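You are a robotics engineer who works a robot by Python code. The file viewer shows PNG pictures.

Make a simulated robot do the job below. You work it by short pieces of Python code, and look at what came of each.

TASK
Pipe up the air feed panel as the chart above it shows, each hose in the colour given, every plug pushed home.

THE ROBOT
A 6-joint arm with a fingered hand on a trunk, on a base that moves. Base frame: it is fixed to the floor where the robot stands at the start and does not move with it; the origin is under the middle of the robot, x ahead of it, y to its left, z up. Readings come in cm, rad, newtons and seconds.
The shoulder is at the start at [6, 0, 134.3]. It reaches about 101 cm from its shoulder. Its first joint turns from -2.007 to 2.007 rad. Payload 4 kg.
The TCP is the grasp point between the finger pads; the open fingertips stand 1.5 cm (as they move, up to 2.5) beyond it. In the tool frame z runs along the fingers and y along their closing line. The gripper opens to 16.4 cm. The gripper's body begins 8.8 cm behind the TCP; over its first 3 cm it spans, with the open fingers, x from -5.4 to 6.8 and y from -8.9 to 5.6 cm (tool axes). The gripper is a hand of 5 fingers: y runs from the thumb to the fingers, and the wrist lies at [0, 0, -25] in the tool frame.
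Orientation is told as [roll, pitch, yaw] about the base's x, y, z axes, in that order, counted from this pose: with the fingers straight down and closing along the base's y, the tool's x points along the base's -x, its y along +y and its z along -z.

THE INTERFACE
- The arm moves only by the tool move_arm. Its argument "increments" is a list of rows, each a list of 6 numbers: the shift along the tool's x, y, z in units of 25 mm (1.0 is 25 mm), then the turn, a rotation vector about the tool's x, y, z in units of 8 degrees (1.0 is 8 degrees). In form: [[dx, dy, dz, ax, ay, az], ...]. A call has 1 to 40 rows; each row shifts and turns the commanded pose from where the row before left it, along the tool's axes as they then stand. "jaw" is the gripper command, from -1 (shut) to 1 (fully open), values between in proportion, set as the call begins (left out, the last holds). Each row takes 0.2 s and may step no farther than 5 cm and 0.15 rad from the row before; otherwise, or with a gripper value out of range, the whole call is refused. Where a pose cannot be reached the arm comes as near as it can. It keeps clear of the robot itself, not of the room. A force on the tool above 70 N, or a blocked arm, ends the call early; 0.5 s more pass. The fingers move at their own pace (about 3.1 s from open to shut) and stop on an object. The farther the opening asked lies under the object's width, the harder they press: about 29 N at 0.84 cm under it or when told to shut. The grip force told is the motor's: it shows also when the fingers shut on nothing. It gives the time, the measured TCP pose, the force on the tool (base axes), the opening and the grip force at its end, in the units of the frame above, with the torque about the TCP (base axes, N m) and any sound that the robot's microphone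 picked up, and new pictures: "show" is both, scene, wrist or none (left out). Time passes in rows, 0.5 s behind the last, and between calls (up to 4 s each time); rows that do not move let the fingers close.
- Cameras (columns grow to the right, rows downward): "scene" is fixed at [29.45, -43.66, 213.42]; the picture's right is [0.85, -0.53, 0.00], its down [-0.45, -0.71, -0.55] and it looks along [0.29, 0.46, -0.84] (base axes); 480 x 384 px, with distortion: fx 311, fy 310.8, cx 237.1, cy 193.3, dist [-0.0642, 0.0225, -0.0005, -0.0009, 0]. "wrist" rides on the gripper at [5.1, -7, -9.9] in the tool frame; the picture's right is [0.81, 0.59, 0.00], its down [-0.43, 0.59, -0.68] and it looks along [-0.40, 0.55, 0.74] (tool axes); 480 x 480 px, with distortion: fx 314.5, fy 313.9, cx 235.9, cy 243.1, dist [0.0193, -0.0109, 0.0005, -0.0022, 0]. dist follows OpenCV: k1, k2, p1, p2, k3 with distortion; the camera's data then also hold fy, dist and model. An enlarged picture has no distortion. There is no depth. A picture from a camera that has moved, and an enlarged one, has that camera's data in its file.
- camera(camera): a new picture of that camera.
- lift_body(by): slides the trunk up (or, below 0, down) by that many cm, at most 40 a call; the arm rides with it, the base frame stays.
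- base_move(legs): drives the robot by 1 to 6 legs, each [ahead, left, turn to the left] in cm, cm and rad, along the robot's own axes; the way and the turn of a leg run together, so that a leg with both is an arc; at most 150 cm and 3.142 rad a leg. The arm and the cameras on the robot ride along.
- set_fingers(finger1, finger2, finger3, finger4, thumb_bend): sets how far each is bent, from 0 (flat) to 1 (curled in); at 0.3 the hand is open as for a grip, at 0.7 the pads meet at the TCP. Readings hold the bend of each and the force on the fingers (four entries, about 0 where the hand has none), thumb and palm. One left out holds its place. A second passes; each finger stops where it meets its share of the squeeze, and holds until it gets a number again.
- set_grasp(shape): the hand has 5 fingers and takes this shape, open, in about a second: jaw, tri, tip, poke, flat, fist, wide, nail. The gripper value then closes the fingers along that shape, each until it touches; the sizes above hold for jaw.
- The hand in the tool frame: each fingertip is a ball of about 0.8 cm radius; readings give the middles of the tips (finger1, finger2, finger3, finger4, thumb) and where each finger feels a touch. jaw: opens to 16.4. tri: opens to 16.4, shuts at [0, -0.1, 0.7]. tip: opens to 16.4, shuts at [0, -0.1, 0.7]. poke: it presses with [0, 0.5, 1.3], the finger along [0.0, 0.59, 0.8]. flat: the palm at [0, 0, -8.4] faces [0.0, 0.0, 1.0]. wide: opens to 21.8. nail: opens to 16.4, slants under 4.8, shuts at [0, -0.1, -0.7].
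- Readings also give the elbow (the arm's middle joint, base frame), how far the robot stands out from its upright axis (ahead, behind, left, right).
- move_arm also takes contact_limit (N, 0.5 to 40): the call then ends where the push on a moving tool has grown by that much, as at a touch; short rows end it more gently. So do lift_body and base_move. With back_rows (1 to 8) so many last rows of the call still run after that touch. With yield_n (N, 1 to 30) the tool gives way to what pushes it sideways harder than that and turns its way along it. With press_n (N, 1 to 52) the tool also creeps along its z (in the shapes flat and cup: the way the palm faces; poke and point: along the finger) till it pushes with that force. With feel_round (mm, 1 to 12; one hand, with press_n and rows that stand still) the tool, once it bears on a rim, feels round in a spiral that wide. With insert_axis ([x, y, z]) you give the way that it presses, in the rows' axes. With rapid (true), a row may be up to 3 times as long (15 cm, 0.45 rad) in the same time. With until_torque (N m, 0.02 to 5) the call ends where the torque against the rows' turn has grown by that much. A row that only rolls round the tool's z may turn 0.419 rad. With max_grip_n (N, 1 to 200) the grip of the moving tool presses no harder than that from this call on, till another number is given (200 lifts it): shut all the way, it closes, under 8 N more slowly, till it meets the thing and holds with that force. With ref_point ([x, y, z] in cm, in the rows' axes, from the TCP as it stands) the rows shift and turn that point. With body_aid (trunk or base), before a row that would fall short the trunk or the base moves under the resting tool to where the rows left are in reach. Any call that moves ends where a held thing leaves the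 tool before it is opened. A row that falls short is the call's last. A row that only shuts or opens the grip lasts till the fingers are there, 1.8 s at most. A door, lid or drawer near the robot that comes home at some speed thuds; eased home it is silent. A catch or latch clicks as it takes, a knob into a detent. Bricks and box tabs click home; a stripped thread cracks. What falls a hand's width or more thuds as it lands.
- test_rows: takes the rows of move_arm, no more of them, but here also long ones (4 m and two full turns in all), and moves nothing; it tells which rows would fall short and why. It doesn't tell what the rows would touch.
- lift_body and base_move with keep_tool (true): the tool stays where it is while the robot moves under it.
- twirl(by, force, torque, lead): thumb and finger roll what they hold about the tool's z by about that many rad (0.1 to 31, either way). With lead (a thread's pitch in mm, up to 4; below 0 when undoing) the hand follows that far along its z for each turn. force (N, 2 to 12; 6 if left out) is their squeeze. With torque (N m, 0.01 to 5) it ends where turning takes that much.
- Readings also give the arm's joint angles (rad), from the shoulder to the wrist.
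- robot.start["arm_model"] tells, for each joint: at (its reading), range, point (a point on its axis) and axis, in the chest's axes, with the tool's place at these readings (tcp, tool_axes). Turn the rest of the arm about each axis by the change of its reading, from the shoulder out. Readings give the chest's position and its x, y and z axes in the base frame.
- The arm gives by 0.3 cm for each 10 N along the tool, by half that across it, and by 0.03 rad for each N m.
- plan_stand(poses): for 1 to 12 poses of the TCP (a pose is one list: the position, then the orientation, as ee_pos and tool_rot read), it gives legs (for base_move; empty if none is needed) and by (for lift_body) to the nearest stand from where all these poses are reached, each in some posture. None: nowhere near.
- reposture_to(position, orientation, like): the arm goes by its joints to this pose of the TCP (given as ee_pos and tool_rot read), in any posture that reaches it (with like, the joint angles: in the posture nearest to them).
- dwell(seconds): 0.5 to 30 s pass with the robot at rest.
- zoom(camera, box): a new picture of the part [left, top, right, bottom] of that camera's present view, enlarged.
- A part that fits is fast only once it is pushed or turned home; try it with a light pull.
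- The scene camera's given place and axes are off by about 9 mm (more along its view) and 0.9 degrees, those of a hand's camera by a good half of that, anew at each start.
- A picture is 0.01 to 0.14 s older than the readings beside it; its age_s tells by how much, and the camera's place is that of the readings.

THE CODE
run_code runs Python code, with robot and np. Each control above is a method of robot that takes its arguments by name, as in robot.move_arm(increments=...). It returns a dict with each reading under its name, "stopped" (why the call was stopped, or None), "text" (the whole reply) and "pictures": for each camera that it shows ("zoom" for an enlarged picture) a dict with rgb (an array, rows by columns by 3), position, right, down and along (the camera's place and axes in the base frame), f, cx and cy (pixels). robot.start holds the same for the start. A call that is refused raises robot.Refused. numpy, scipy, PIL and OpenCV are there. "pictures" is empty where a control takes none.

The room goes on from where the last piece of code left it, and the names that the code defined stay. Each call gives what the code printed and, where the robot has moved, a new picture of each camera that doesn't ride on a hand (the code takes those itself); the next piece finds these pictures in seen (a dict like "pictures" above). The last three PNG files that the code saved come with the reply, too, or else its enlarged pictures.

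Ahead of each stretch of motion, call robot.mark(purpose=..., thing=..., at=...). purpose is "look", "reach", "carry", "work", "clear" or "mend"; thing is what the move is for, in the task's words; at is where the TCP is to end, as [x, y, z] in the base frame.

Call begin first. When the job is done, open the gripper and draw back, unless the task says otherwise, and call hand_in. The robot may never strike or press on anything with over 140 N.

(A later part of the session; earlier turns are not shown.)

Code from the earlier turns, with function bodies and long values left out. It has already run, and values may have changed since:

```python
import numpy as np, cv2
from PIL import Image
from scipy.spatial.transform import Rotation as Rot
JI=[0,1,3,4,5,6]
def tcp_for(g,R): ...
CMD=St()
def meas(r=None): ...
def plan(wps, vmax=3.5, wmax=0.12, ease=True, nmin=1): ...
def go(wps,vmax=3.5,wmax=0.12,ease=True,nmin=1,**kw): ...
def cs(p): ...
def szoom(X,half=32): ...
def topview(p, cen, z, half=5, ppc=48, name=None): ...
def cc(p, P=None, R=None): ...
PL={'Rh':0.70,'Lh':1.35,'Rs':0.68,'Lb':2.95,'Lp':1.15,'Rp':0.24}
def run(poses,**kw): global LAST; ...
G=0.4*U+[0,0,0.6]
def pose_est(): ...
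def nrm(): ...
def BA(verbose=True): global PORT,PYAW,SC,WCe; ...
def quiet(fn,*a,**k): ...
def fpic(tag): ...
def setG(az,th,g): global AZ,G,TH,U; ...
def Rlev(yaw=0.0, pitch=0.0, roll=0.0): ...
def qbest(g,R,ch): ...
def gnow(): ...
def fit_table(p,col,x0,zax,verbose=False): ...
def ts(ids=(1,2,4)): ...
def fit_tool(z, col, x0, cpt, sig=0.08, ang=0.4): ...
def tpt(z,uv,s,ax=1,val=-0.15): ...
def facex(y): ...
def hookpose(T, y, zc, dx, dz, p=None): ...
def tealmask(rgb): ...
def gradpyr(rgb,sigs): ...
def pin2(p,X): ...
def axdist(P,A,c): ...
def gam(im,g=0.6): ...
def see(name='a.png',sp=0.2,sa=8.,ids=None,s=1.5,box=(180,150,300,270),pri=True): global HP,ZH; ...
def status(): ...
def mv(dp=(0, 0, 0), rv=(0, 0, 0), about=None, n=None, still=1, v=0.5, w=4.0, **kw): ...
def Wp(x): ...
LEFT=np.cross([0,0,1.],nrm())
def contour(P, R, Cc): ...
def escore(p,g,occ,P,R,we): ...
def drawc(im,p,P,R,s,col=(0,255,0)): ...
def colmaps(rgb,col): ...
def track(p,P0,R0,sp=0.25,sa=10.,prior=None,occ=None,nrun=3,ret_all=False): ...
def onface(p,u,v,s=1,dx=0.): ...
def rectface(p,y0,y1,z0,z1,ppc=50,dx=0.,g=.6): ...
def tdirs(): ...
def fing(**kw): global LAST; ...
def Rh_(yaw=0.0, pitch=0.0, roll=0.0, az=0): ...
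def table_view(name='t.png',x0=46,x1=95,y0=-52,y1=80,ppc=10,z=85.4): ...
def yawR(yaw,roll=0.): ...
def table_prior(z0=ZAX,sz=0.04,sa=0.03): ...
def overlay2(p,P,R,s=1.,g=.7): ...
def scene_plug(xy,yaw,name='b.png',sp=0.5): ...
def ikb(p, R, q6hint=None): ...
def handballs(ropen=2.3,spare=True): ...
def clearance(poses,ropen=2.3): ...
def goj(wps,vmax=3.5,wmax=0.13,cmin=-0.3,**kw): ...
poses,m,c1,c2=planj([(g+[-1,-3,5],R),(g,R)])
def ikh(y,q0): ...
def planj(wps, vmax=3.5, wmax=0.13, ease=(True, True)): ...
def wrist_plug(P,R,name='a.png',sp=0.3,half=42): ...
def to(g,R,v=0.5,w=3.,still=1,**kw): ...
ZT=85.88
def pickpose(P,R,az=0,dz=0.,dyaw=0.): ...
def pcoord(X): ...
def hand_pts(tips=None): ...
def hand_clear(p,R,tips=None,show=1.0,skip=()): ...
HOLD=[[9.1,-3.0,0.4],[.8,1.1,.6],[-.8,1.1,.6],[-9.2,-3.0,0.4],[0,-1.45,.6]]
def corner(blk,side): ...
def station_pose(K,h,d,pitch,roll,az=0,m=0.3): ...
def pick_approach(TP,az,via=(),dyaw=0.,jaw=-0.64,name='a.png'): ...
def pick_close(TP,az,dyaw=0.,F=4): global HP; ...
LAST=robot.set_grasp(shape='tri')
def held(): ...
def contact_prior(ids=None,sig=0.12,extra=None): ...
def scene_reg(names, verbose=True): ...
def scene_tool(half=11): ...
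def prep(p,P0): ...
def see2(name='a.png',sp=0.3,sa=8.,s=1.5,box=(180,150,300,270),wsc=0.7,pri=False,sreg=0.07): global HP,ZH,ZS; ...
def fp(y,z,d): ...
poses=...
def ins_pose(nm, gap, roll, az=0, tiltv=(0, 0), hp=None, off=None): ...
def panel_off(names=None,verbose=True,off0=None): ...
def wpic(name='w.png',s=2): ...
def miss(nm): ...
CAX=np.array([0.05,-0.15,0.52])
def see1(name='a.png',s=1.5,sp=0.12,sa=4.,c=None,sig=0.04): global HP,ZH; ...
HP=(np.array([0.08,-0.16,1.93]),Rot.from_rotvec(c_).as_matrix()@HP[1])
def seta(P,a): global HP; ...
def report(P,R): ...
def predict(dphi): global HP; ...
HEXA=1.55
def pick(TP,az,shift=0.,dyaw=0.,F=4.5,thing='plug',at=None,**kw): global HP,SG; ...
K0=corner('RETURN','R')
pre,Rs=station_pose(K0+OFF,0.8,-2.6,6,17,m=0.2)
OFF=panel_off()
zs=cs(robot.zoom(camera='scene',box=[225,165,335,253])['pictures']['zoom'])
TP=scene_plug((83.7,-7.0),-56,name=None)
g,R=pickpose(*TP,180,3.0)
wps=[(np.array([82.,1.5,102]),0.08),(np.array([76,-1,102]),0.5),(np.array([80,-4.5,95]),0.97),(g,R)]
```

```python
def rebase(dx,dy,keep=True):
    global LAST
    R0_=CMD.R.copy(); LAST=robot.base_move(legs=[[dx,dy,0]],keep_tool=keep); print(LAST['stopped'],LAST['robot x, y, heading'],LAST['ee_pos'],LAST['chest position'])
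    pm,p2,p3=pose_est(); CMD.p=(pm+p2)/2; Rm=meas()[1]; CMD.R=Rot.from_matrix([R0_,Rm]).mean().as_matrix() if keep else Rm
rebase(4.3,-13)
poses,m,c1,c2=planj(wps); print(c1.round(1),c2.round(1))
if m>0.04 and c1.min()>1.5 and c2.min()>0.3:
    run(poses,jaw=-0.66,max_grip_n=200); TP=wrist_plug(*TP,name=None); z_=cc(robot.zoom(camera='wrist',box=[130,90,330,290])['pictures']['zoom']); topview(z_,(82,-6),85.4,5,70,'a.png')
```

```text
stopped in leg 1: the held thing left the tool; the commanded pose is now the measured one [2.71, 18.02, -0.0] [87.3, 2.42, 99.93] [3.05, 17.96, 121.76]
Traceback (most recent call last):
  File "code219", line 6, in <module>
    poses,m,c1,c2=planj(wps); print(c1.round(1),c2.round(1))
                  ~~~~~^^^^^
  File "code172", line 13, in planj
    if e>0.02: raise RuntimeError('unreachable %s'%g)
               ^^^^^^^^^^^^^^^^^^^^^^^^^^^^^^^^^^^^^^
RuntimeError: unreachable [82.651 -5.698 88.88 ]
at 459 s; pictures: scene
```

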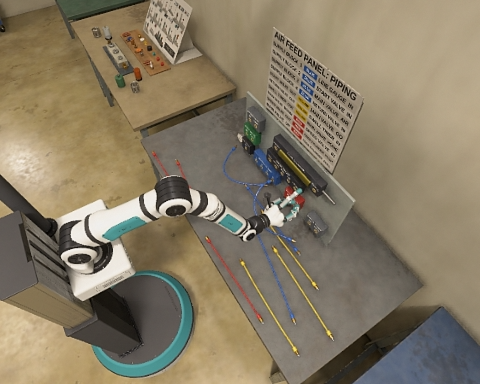

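```python
quiet(go,[(np.array([81.,1.5,102]),Rh_(pitch=12,roll=10))],vmax=2.5,jaw=-0.66,max_grip_n=200); status()
rebase(4.3,-13); wps=wps[1:]; wps[0]=(np.array([76.,-1,102]),0.45)
poses,m,c1,c2=planj(wps); print(c1.round(1),c2.round(1))
if m>0.04 and c1.min()>1.5 and c2.min()>0.3:
    run(poses); TP=wrist_plug(*TP,name=None); z_=cc(robot.zoom(camera='wrist',box=[130,90,330,290])['pictures']['zoom']); topview(z_,(82,-6),85.4,5,70,'a.png')
```

```text
t 460.8 tcp [ 80.39   1.3  102.09] F [0.5 0.2 0.6] ff [0.0, 0.0, 0.0, 0.1, 0.1] w 2.72  
None [6.9, 4.92, 0.002] [80.39, 1.39, 102.06] [7.41, 4.93, 121.68]
rows 26 margin 21 end q [  8.  66.  56.  -0.  58. -40.] table 5.8 2.9 face 3.1 1.5
[ 6.   5.8  5.8  5.9  6.2  6.6  7.2  7.9  8.7  9.7 10.6 11.6 12.4 13.2 13.8 14.  13.6 12.9 12.2 11.6 11.  10.   8.9  6.6  4.1  2.9] [ 7.4  7.6  7.9  8.2  8.4  8.7  9.1  9.5  9.9 10.3 10.8 11.2 10.9 10.5 10.2  9.9  9.5  8.7  7.7  6.8  5.9  5.1  4.3  3.1  2.   1.5]
t 470.1 g [82.67  -5.815 88.84 ] dp [ 0.019 -0.117 -0.04 ] dr [ 0.05  0.03 -0.03] F [0.2, 0.0, -0.4]
wrist plug [83.32 -6.94 85.67] d [-0.15  0.07 -0.1 ] yaw -56.1 score 30.5 meas-cmd [ 0.02 -0.12 -0.04]
at 470 s; pictures: scene, a.png
```

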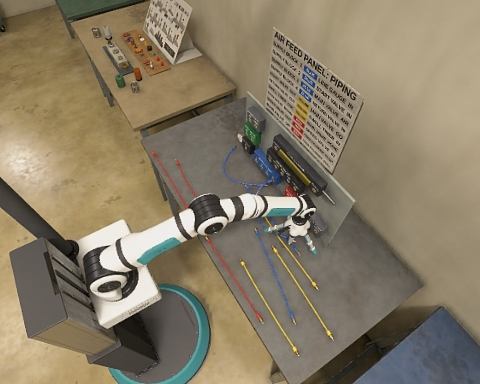

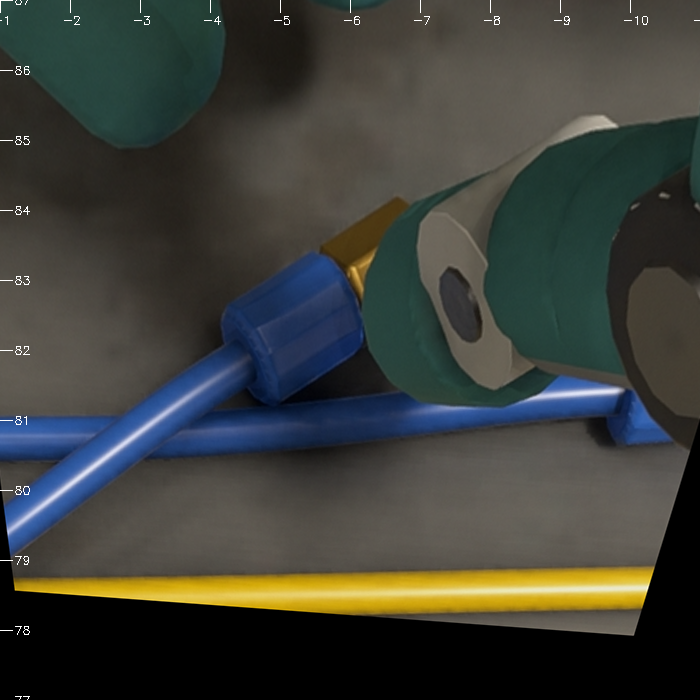

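```python
robot.mark(purpose='mend',thing='blue hose, out of the thumb\'s way',at=[81.9,-5.4,87.1])
g,R=pickpose(*TP,180); g=g+0.3*R[:,1]
to(g+[0,0,1.0],R,v=1.2,still=0); mv([0,0,-0.9],n=6,still=0,contact_limit=3); CMD.R=R; print(gnow(),LAST['torque'])
if LAST['wrist_force'][2]<2: mv([0,0,-0.1],n=1,still=0)
mv([-0.9,0,0],n=4,still=0,jaw=-0.43); mv([0,0,1.3],n=1,still=0)
TP=wrist_plug(*TP,name='b.png'); z_=cc(robot.zoom(camera='wrist',box=[130,90,330,290])['pictures']['zoom']); topview(z_,(82,-6),85.4,5,70,'a.png');
```

```text
t 471.1 tcp [82.87 -5.38 87.5 ] F [-0.1  0.8 -0.6] ff [0.0, 0.1, 0.0, 0.1, 0.1] w 2.72  
t 472.7 tcp [82.87 -5.38 87.1 ] F [ 0.4 -0.5  2.2] ff [0.0, 0.1, 0.1, 0.1, 0.1] w 2.75 stopped in row 6: the force on the tool changed by as much as was asked; the commanded pose now lies on the row's line, as far along as the tool got 
[82.707 -5.49  86.48 ] [-0.02, 0.05, 0.02]
t 473.9 tcp [81.97 -5.38 87.1 ] F [-0.7  0.4 -0.8] ff [0.1, 0.0, 0.0, 0.0, 0.0] w 4.83  
t 474.5 tcp [81.97 -5.38 88.4 ] F [-0.5 -0.8  0.9] ff [0.1, 0.1, 0.1, 0.1, 0.0] w 4.83  
wrist plug [83.06 -7.12 85.69] d [-0.26 -0.18  0.02] yaw -56.0 score 46.6 meas-cmd [ 0.06  0.13 -0.02]
at 474 s; pictures: scene, b.png, a.png
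```

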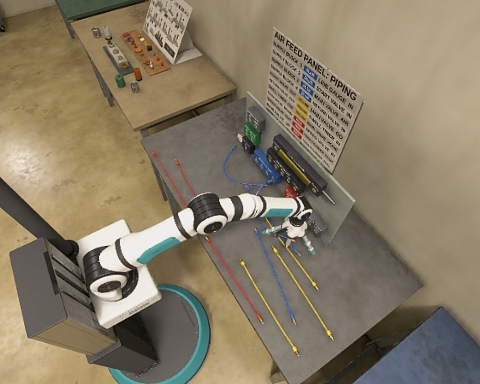

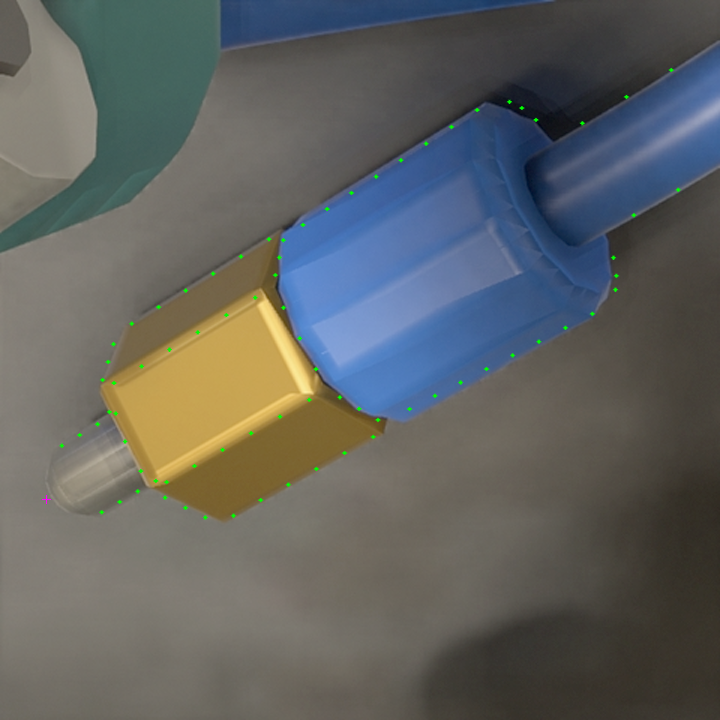

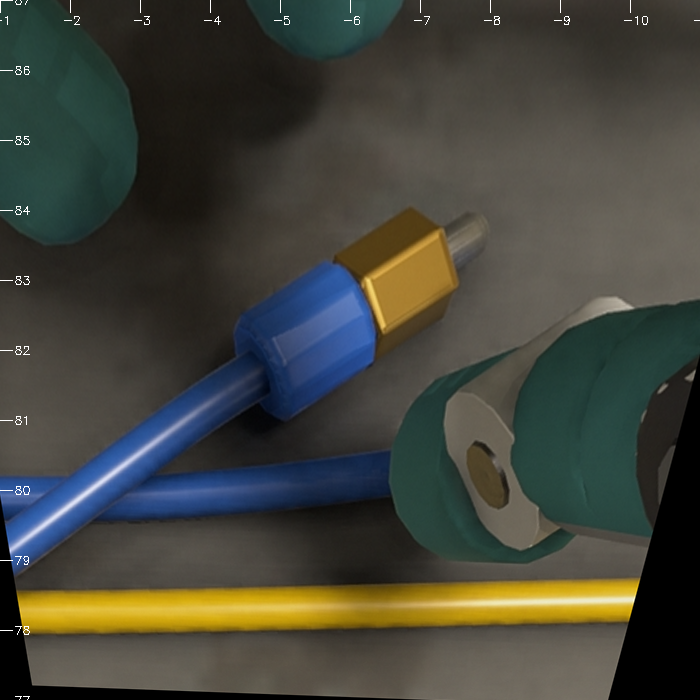

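```python
mv([1.6,0,-0.6],n=1,still=0); mv([0,0,-0.95],n=4,still=0,contact_limit=5); CMD.R=R; print(gnow(),LAST['torque'])
mv([-1.6,0,0],n=4,still=0); mv([0,0,1.4],n=1,still=0)
TP=wrist_plug(*TP,name=None); z_=cc(robot.zoom(camera='wrist',box=[130,90,330,290])['pictures']['zoom']); topview(z_,(82,-6),85.4,5,70,'a.png');
```

```text
t 475.2 tcp [83.57 -5.38 87.8 ] F [-0.4 -0.4 -0.4] ff [0.0, 0.0, 0.0, 0.0, 0.0] w 4.83  
t 476.5 tcp [83.57 -5.38 86.85] F [-0.4 -0.1  3. ] ff [0.0, 0.0, 0.0, 0.0, 0.0] w 4.67  
[83.407 -5.49  86.23 ] [-0.07, 0.09, 0.01]
t 477.8 tcp [81.97 -5.38 86.85] F [ 0.9 -0.8  2.8] ff [0.0, 0.1, 0.1, 0.1, 0.0] w 4.67  
t 478.5 tcp [81.97 -5.38 88.25] F [ 0.3 -0.1  0.1] ff [0.0, 0.1, 0.0, 0.0, 0.0] w 4.73  
wrist plug [83.2  -7.01 85.72] d [0.14 0.11 0.03] yaw -55.1 score 48.3 meas-cmd [ 0.12 -0.01 -0.07]
at 478 s; pictures: scene, a.png
```

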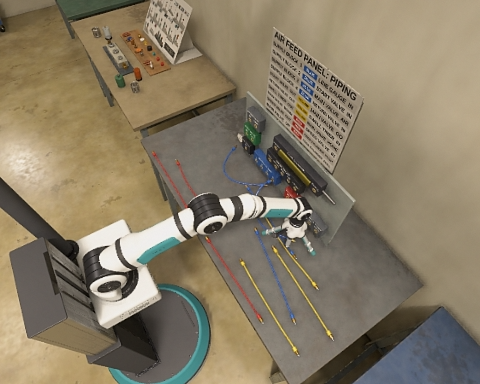

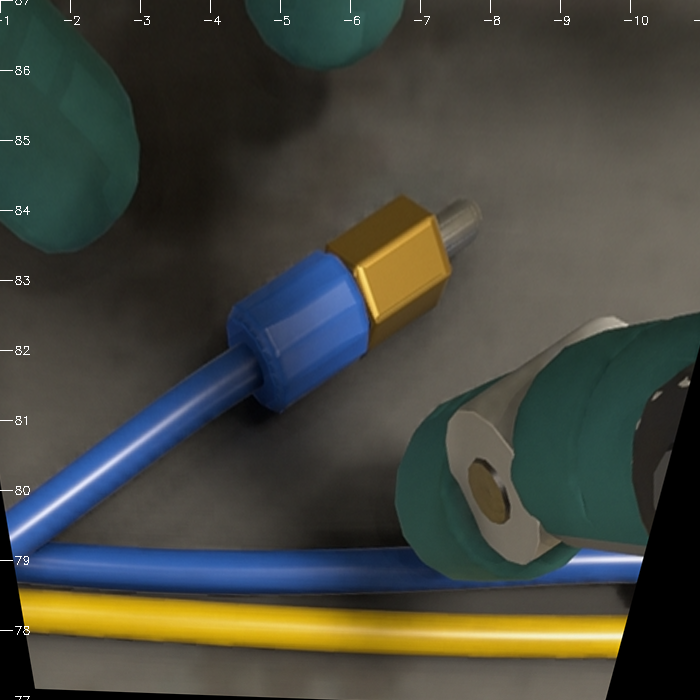

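```python
robot.mark(purpose='reach',thing='blue hose, second plug',at=[82.7,-5.5,86.5])
g,R=pickpose(*TP,180,1.4); to(g+0.25*R[:,1],R,v=0.6,still=0,jaw=-0.66)
pick(TP,180,shift=0.25,F=5,thing='blue hose, second plug',at=[87.5,-2.8,99.8]); see()
K0=corner('DWELL','L')
for h,d in ((.9,.5),): g,R=station_pose(K0,h,d,7.5,17,180,m=.2); print(hand_clear(tcp_for(g,R),R,HOLD),np.degrees(ikb(tcp_for(g,R),R)[0][JI]).round(0))
pre,Rs=station_pose(K0+OFF,0.8,-2.6,7,17,180,m=0.2)
wps=[(np.array([79.5,-3.5,94]),0.15),(np.array([79,-2,100]),0.6),(pre,Rs)]; poses,m,c1,c2=planj(wps); print(c1.round(1),c2.round(1))
```

```text
t 479.3 tcp [82.68 -5.48 87.9 ] F [ 0.1  0.2 -1. ] ff [0.0, 0.0, 0.0, 0.1, 0.0] w 3.31  
touch at 85.88 [0.0, 0.8, 1.1, 0.1, 0.5, 0.1] [0.3, 0.1, 2.2]     f2 [1.32 1.69 0.61]>[-0.25 -0.1   0.91] | f3 [-1.25  1.77  0.55]>[ 0.04 -0.2   0.93] | th [-0.02 -2.07  0.62]>[ 0.17 -0.2   0.88]
t 481.3 tcp [82.68 -5.48 86.42] F [0.  0.2 3.7] ff [0.0, 1.2, 2.0, 0.0, 3.4] w 1.6  
    f2 [0.8  1.14 0.57]>[ 0.   -0.53  0.44] | f3 [-0.84  1.16  0.62]>[ 0.01 -0.29  0.45] | th [-0.02 -1.52  0.57]>[0.01 0.32 0.5 ]
t 482.4 tcp [82.68 -5.48 88.22] F [-0.1 -0.6  0.6] ff [0.0, 1.5, 1.7, 0.0, 2.8] w 1.49  
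    f2 [0.85 0.98 0.6 ]>[-0.27 -0.35  0.04] | f3 [-0.8   1.07  0.57]>[ 0.03 -0.53  0.02] | th [ 0.02 -1.46  0.57]>[-0.05  0.69 -0.01]
scores [31.0, 31.0, 31.0] P [-1.59 -0.21  0.87] a [-1.     0.007  0.019] phi 1.1 e 0.26 hexahead 1.62 | f2(n-0.22 d1.23 F1.5) f3(n-0.29 d1.32 F1.7) th(n-0.27 d1.27 F2.8)
{'f1-DWELL': -0.19, 'f2-DWELL': 0.27, 'th-DWELL': 0.39, 'f4-PLATE': 0.48} [   9.   58.   97.  -11.  -57. -102.]
rows 17 margin 20 end q [   9.   55.  103.  -11.  -61. -103.] table 2.6 4.4 face 2.2 1.1
[2.6 4.7 6.3 6.9 7.2 7.5 7.6 7.5 7.1 6.5 5.8 5.2 4.7 4.5 4.3 4.3 4.4] [2.2 3.7 5.2 4.9 4.6 4.5 4.5 4.6 4.9 5.4 5.7 5.4 4.7 3.7 2.5 1.5 1.1]
at 482 s; pictures: scene, a.png
```

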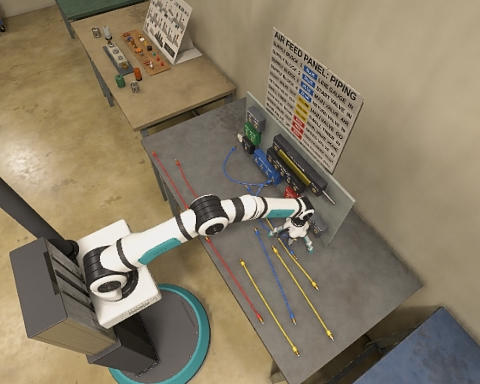

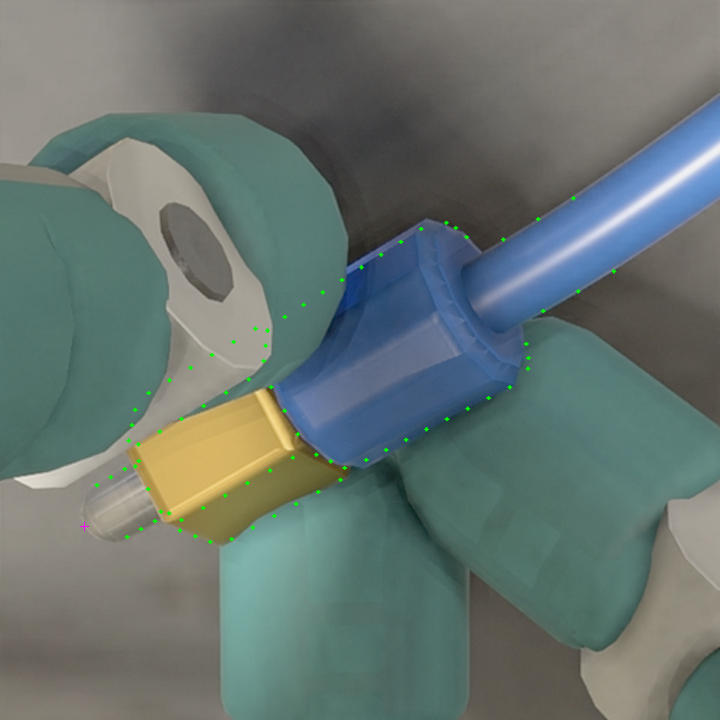

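```python
run(poses); status(); tdirs()
if held():
    OFF=panel_off(); see2(); wpic(); print(hand_clear(CMD.p-OFF,CMD.R,show=2))
    zs=szoom(gnow()+[-6,8,-6],36); Image.fromarray(gam(cv2.resize(zs['rgb'],None,fx=2,fy=2,interpolation=cv2.INTER_CUBIC),.8)).save('b.png')
```

```text
t 486.3 g [ 88.034  -2.998 100.044] dp [-0.093  0.087  0.254] dr [ 0.04 -0.13 -0.35] F [-0.7, -0.4, 0.4]
  > touch: [-, [0.84, 0.5, 0.58], [-0.74, 0.45, 0.58], -, [0.07, -0.82, 0.62]]
t 486.3 tcp [87.5  -2.9  99.81] F [-0.7 -0.4  0.4] ff [0.0, 2.3, 2.1, 0.1, 4.2] w 1.33  
    f2 [0.85 0.98 0.6 ]>[-0.01 -0.48 -0.02] | f3 [-0.81  1.01  0.58]>[ 0.07 -0.56  0.  ] | th [ 0.02 -1.46  0.57]>[0.05 0.64 0.05]
RET_OUT [-0.08 -0.19 -0.1 ] 100% | DW_IN [ 0.01 -0.1  -0.1 ] 100% => off [-0.01 -0.11 -0.1 ] sd [0.08 0.06 0.04]
scores [66.0, 66.0] sreg [-0.09  0.05] P [-1.65 -0.33  1.01] a [-0.998 -0.061  0.035] phi 2.0 e 0.37 hexahead 1.68 | f2(n-0.32 d1.20 F2.3) f3(n-0.40 d1.35 F2.1) th(n-0.38 d1.29 F4.2)
{}
at 486 s; pictures: scene, a.png, w.png, b.png
```

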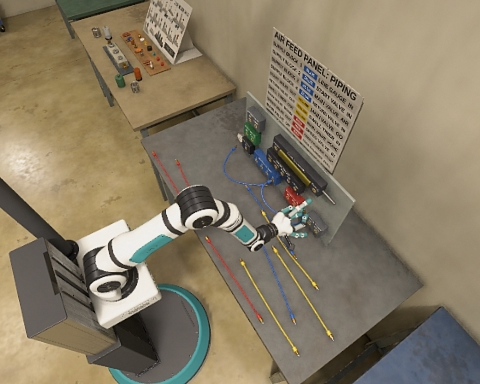

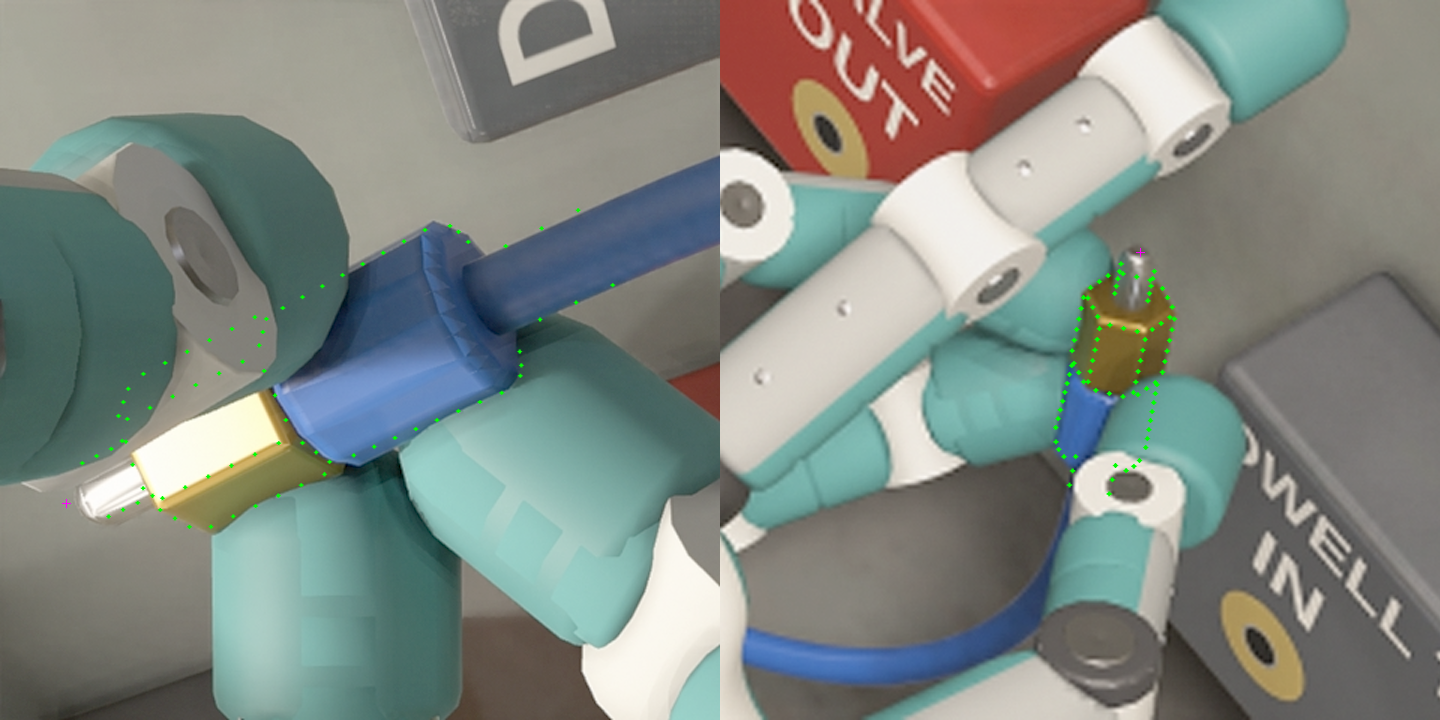

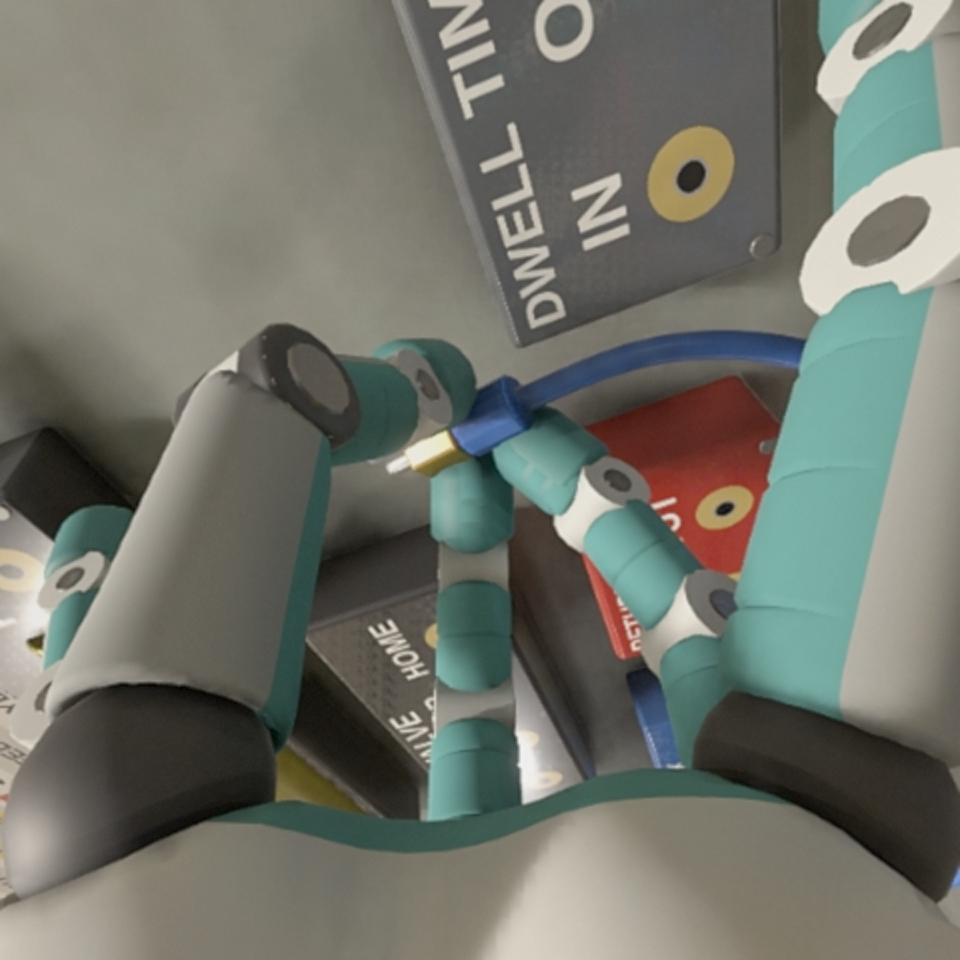

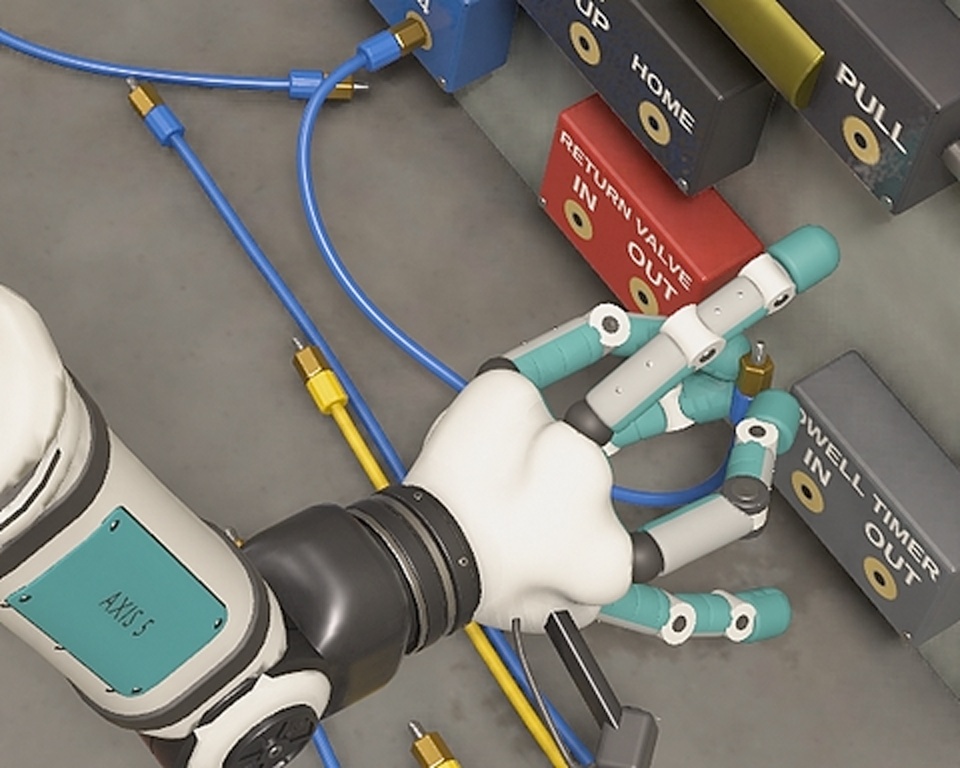

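```python
zz_=cc(robot.zoom(camera='wrist',box=[190,0,430,240])['pictures']['zoom']); zz_['position']=zz_['position']-OFF
Image.fromarray(rectface(zz_,-9,-1,91,100,80)).save('a.png'); print(corner('DWELL','L'))
```

```text
[90.677 -3.1   98.54 ]
at 486 s; pictures: a.png
```

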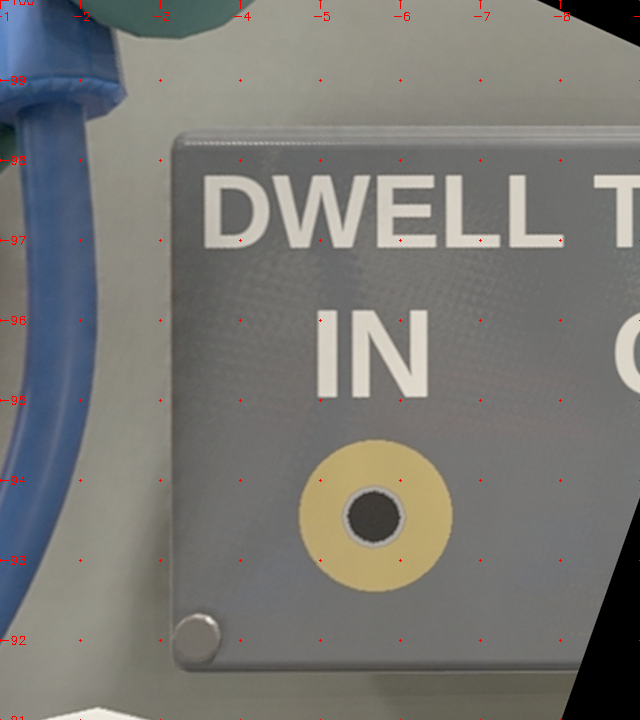

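```python
def corner_push(K,seq,az,pitch=7,roll=17,m=0.2,**kw):
    ps=[station_pose(K,h,d,pitch,roll,az,m) for h,d in seq]; quiet(run,[(tcp_for(g,R),R) for g,R in ps],**kw); status(); tdirs()
K=corner('DWELL','L')+OFF+[0,-0.03,-0.03]
robot.mark(purpose='work',thing='blue hose, second plug',at=[90.6,-3,99.4])
corner_push(K,[(.75,-1.8),(.72,-1.2),(.7,-.9),(.7,-.7),(.76,-.5),(.82,-.3),(.9,-.1)],180); predict(22); ims=[see2(name=None,s=1)]
if held():
    corner_push(K,[(.96,.05),(1.,.2),(.97,.35)],180,max_grip_n=7); predict(14); ims.append(see2(name=None,s=1))
Image.fromarray(np.vstack(ims)).save('a.png')
```

```text
t 488.0 tcp [90.05 -2.98 99.35] F [ 0.1 -1.   0.2] ff [0.0, 1.7, 1.2, 0.0, 3.0] w 1.27  
    f2 [0.94 0.95 0.63]>[-0.29 -0.51 -0.28] | f3 [-0.8   0.91  0.64]>[ 0.07 -0.52 -0.06] | th [ 0.05 -1.36  0.5 ]>[-0.04  0.52  0.03]
scores [50.3, 50.2] sreg [-0.08 -0.05] P [-1.35 -0.42  1.3 ] a [-0.862 -0.038  0.506] phi 30.4 e -0.09 hexahead 1.59 | f2(n0.59 d1.41 F1.7) f3(n-0.29 d1.33 F1.2) th(n0.02 d1.00 F3.0)
t 489.4 tcp [90.5  -2.96 99.36] F [-0.8  0.2 -0.3] ff [0.0, 0.6, 0.0, 0.0, 0.4] w 1.25  
    f2 [0.8  1.1  0.71]>[-0.42 -0.41 -0.29] | f3 [-0.77  1.05  0.7 ]>None | th [ 0.03 -1.36  0.54]>[-0.11  0.51  0.15]
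scores [65.5, 65.0] sreg [-0.1  -0.06] P [-1.2  -0.69  1.34] a [-0.683 -0.256  0.684] phi 45.0 e -0.36 hexahead 1.47 | f2(n0.97 d1.58 F0.6) f3(n-0.15 d1.49 F0.0) th(n0.30 d1.06 F0.4)
at 489 s; pictures: scene, a.png
```

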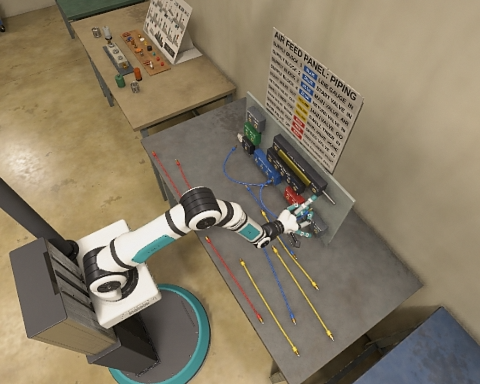

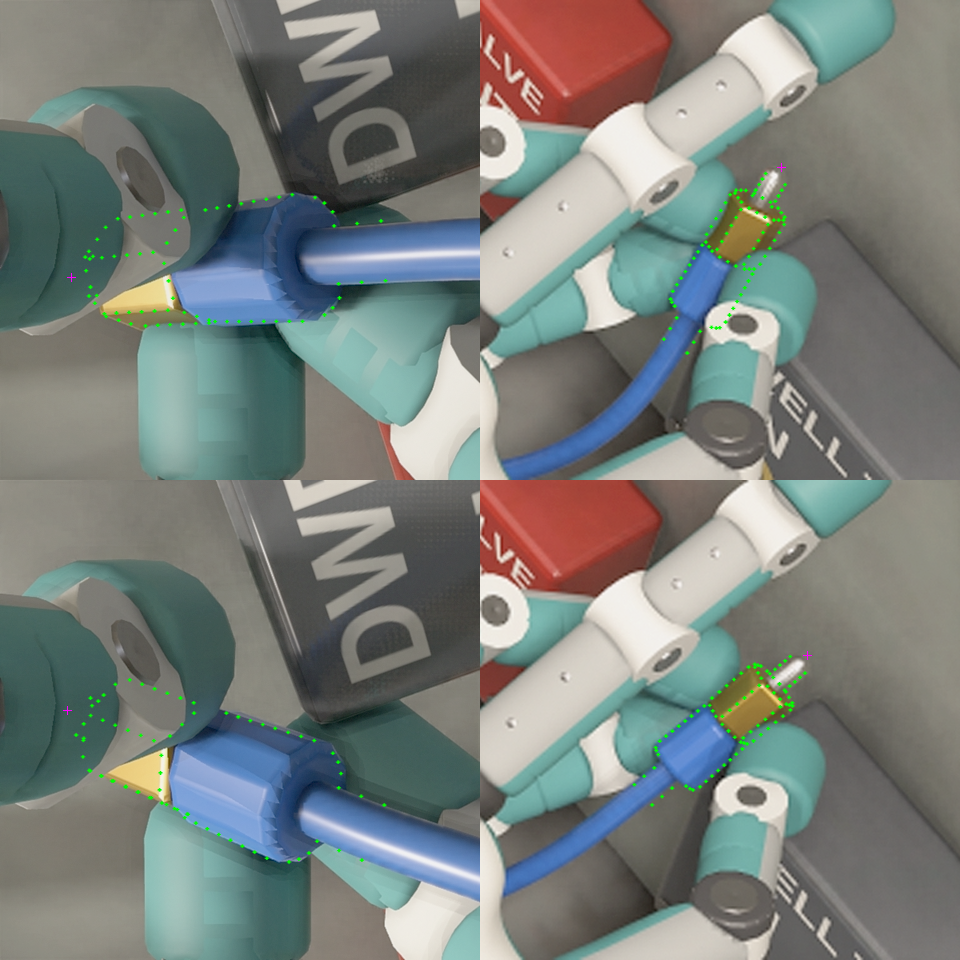

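```python
import time, inspect
print(PL, CAX, G, HEXA, ZT, PYAW, nrm(), LEFT)
HP0=HP
im=see2('a.png')
wpic('w.png')
Image.fromarray(gam(szoom(gnow()+[-8,8,-5],48)['rgb'],.8)).save('b.png')
```

```text
{'Rh': 0.68, 'Lh': 1.35, 'Rs': 0.675, 'Lb': 2.97, 'Lp': 1.0, 'Rp': 0.245} [ 0.05 -0.15  0.52] [ 0.   -0.2   0.62] 1.55 85.88 0.6896268509179418 [1.    0.012 0.   ] [-0.012  1.     0.   ]
scores [63.1, 60.6] sreg [-0.09 -0.04] P [-1.19 -0.64  1.35] a [-0.668 -0.247  0.702] phi 46.5 e -0.38 hexahead 1.45 | f2(n1.00 d1.59 F0.6) f3(n-0.14 d1.46 F0.0) th(n0.33 d1.10 F0.4)
at 490 s; pictures: a.png, w.png, b.png
```

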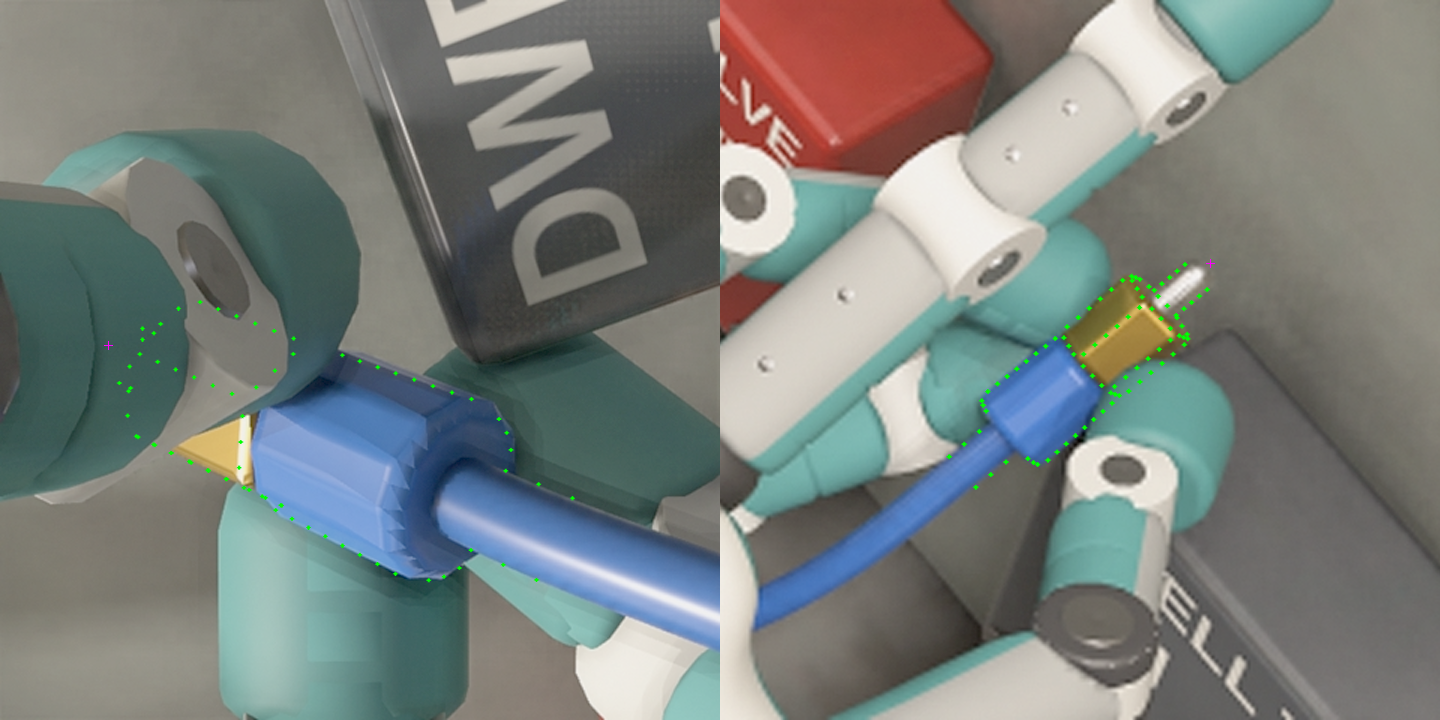

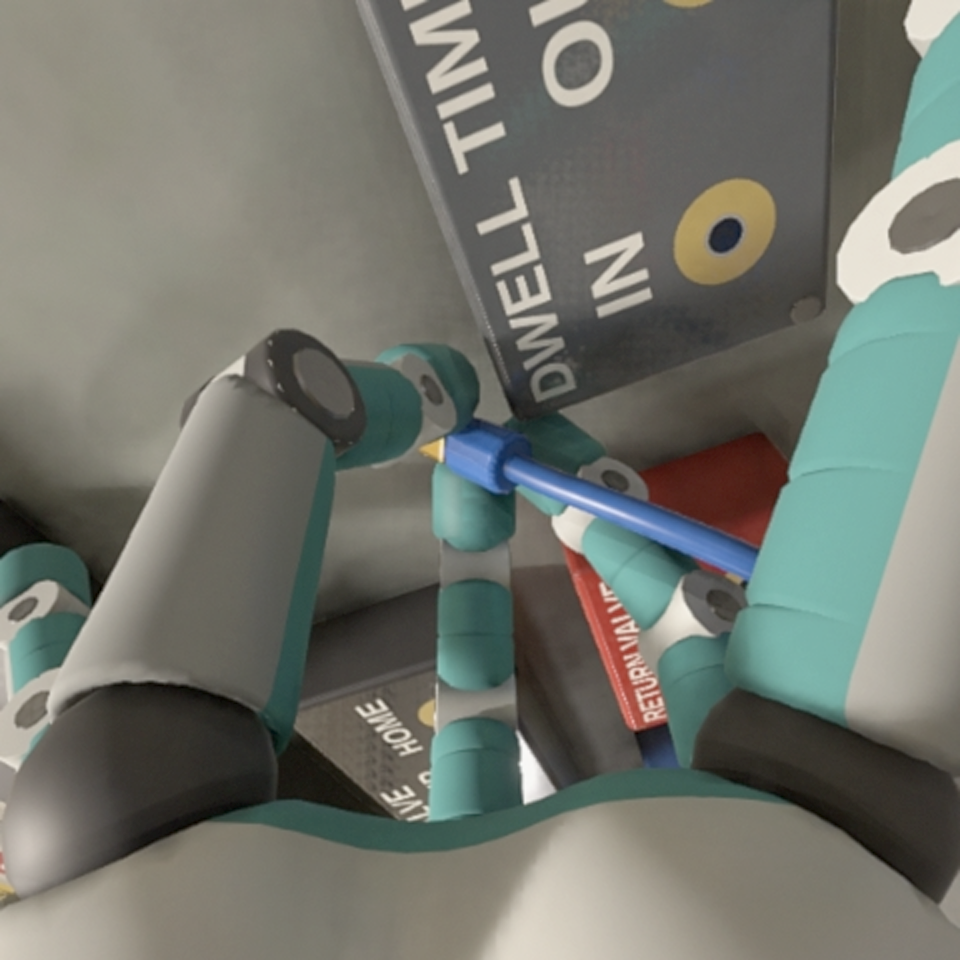

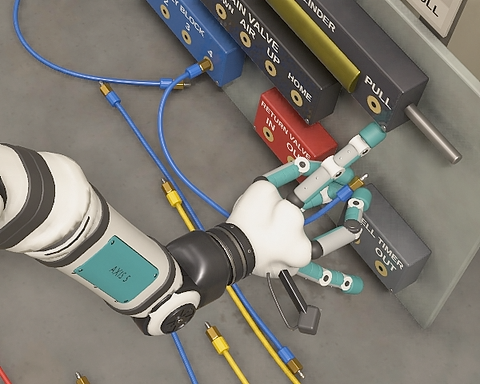

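```python
robot.mark(purpose='work',thing='blue hose plug',at=list(map(float,fp(6.8,101.7,-1.5))))
print(gnow(), fp(6.8,99.7,-1.05))
for tips in (None,HOLD):
    for (y,z,d,p) in ((6.8,99.7,-1.05,3),(6.8,100.5,-1.2,2),(6.8,101.85,-1.5,.5)):
        R=Rh_(pitch=p,az=180); print(z,hand_clear(tcp_for(fp(y,z,d),R)-OFF,R,tips,0.8), np.degrees(ikb(tcp_for(fp(y,z,d),R),R)[0][JI]).round(0))
mv([0,0,0],n=1,still=2,jaw=-0.93,max_grip_n=6); tdirs()
im=see2('a.png')
```

```text
[91.129 -3.141 99.344] [89.494  6.679 99.598]
99.7 {'f2-RETURN': 0.24, 'th-RETURN': 0.78} [ -2.  58. 100.   1. -66. -91.]
100.5 {'f3-MAIN': 0.57} [ -2.  58. 101.   1. -67. -91.]
101.85 {'f4-BARREL': 0.28, 'f3-MAIN': 0.59, 'th-MAIN': 0.79} [ -2.  56. 102.   1. -68. -91.]
99.7 {'f4-MAIN': 0.23, 'f2-RETURN': 0.35, 'th-RETURN': 0.76} [ -2.  58. 100.   1. -66. -91.]
100.5 {'f3-MAIN': 0.63, 'f4-MAIN': 0.65} [ -2.  58. 101.   1. -67. -91.]
101.85 {'f3-MAIN': 0.69, 'th-MAIN': 0.72} [ -2.  56. 102.   1. -68. -91.]
t 490.6 tcp [90.5  -2.96 99.36] F [ 0.  -0.  -0.4] ff [0.0, 1.8, 2.2, 0.0, 2.6] w 1.15  
    f2 [0.64 1.04 0.63]>[-0.26 -0.34 -0.28] | f3 [-0.65  0.95  0.56]>[ 0.22 -0.26 -0.02] | th [-0.01 -1.24  0.56]>[-0.07  0.52  0.1 ]
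scores [59.7, 56.3] sreg [-0.07 -0.07] P [-1.16 -0.67  1.33] a [-0.657 -0.247  0.712] phi 47.3 e -0.34 hexahead 1.43 | f2(n0.85 d1.49 F1.8) f3(n-0.15 d1.35 F2.2) th(n0.32 d0.95 F2.6)
at 491 s; pictures: scene, a.png
```

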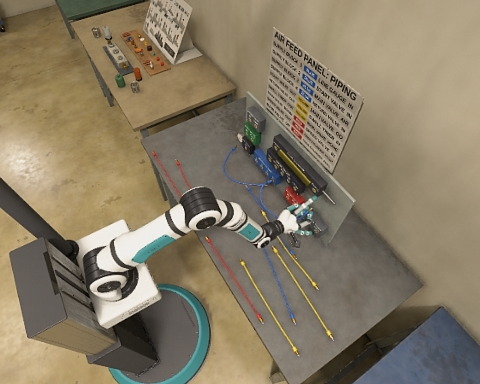

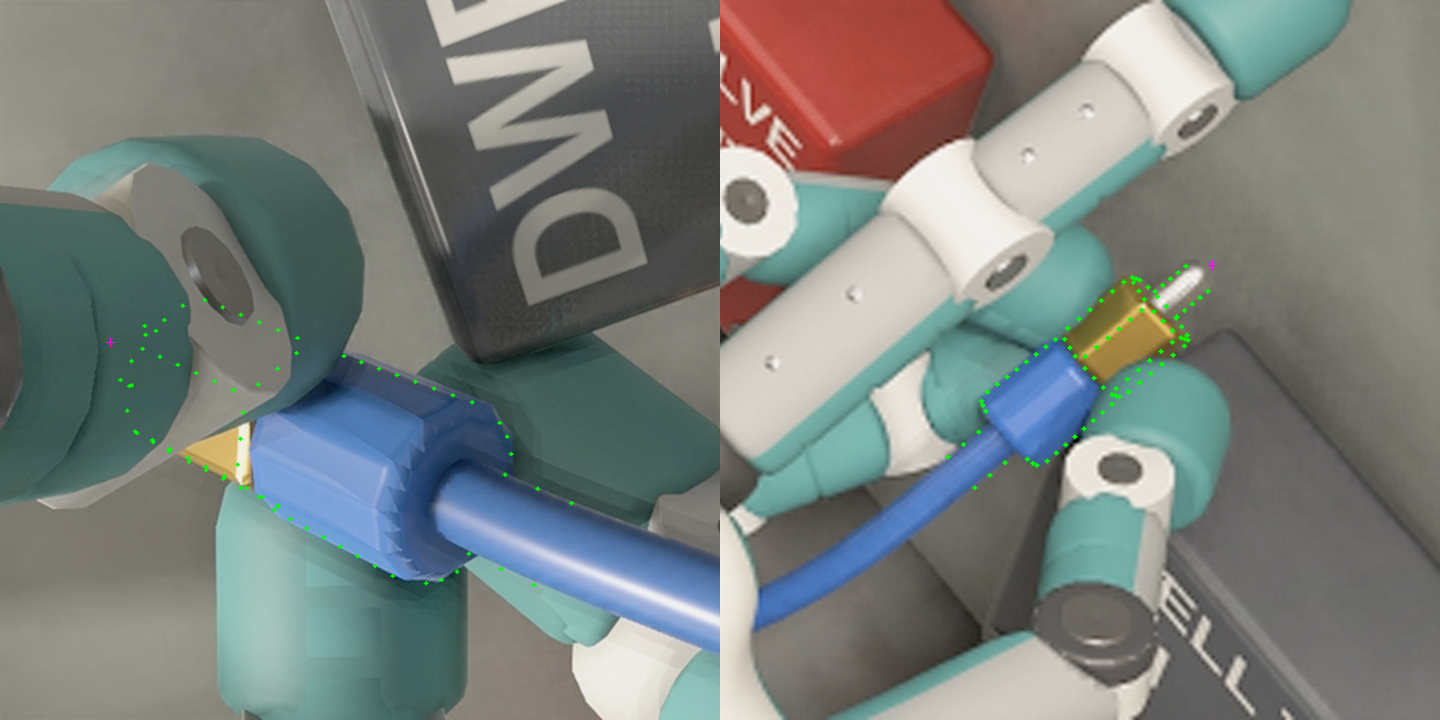

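```python
R3=Rh_(pitch=1.5,az=180)
g0=gnow()
wps=[(g0-1.4*nrm()+[0,0,0.15],CMD.R.copy()),(fp(3.5,99.7,-1.9),R3),(fp(6.8,99.7,-1.6),R3),(fp(6.8,99.7,-1.08),R3)]
ps=plan(wps,1.8,0.1,True)
print(len(ps)); 
for p,R in ps: print((p+R@G).round(1),hand_clear(p-OFF,R,None,0.4),hand_clear(p-OFF,R,HOLD,0.4))
```

```text
9
[90.4 -3.2 99.4] {'f2-DWELL': 0.28} {'f2-DWELL': 0.31}
[89.6 -3.1 99.5] {} {}
[89.2 -2.1 99.5] {} {}
[88.9 -0.2 99.6] {} {}
[88.7  1.9 99.6] {} {}
[88.7  3.8 99.6] {} {}
[88.8  5.9 99.6] {} {}
[88.9  6.7 99.6] {} {}
[89.5  6.7 99.6] {'f2-RETURN': 0.38} {'f2-RETURN': 0.36}
at 491 s; pictures: none, as the robot has not moved
```

```python
quiet(run,ps,max_grip_n=7); status(); tdirs()
OFF=panel_off()
im=see2('a.png')
pe=Wp(HP[0]+HP[1][:,0]); print('pin end',pcoord(pe-OFF).round(2))
```

```text
t 493.5 tcp [88.84  6.87 99.61] F [ 0.2 -0.3  0. ] ff [0.0, 0.0, 3.0, 0.0, 2.9] w 1.08  
    f2 [0.69 0.93 0.59]>None | f3 [-0.69  1.01  0.62]>[ 0.31 -0.35 -0.08] | th [-0.01 -1.24  0.56]>[-0.06  0.54  0.05]
DOWN [ 0.1  -0.28 -0.02] 100% | AIR [ 0.08 -0.29 -0.02] 83% | HOME [ 0.25 -0.11  0.11] 50% | RET_IN [ 0.1  -0.21  0.05] 100% | RET_OUT [ 0.12 -0.18  0.05] 100% => off [ 0.15 -0.17  0.04] sd [0.04 0.04 0.02]
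scores [41.0, 40.9] sreg [ 0.   -0.04] P [-1.19 -0.4   1.48] a [-0.654 -0.155  0.741] phi 48.6 e -0.30 hexahead 1.48 | f2(n0.82 d1.31 F0.0) f3(n-0.19 d1.26 F3.0) th(n0.28 d1.09 F2.9)
pin end [[  0.4    6.51 101.36]]
at 494 s; pictures: scene, a.png
```

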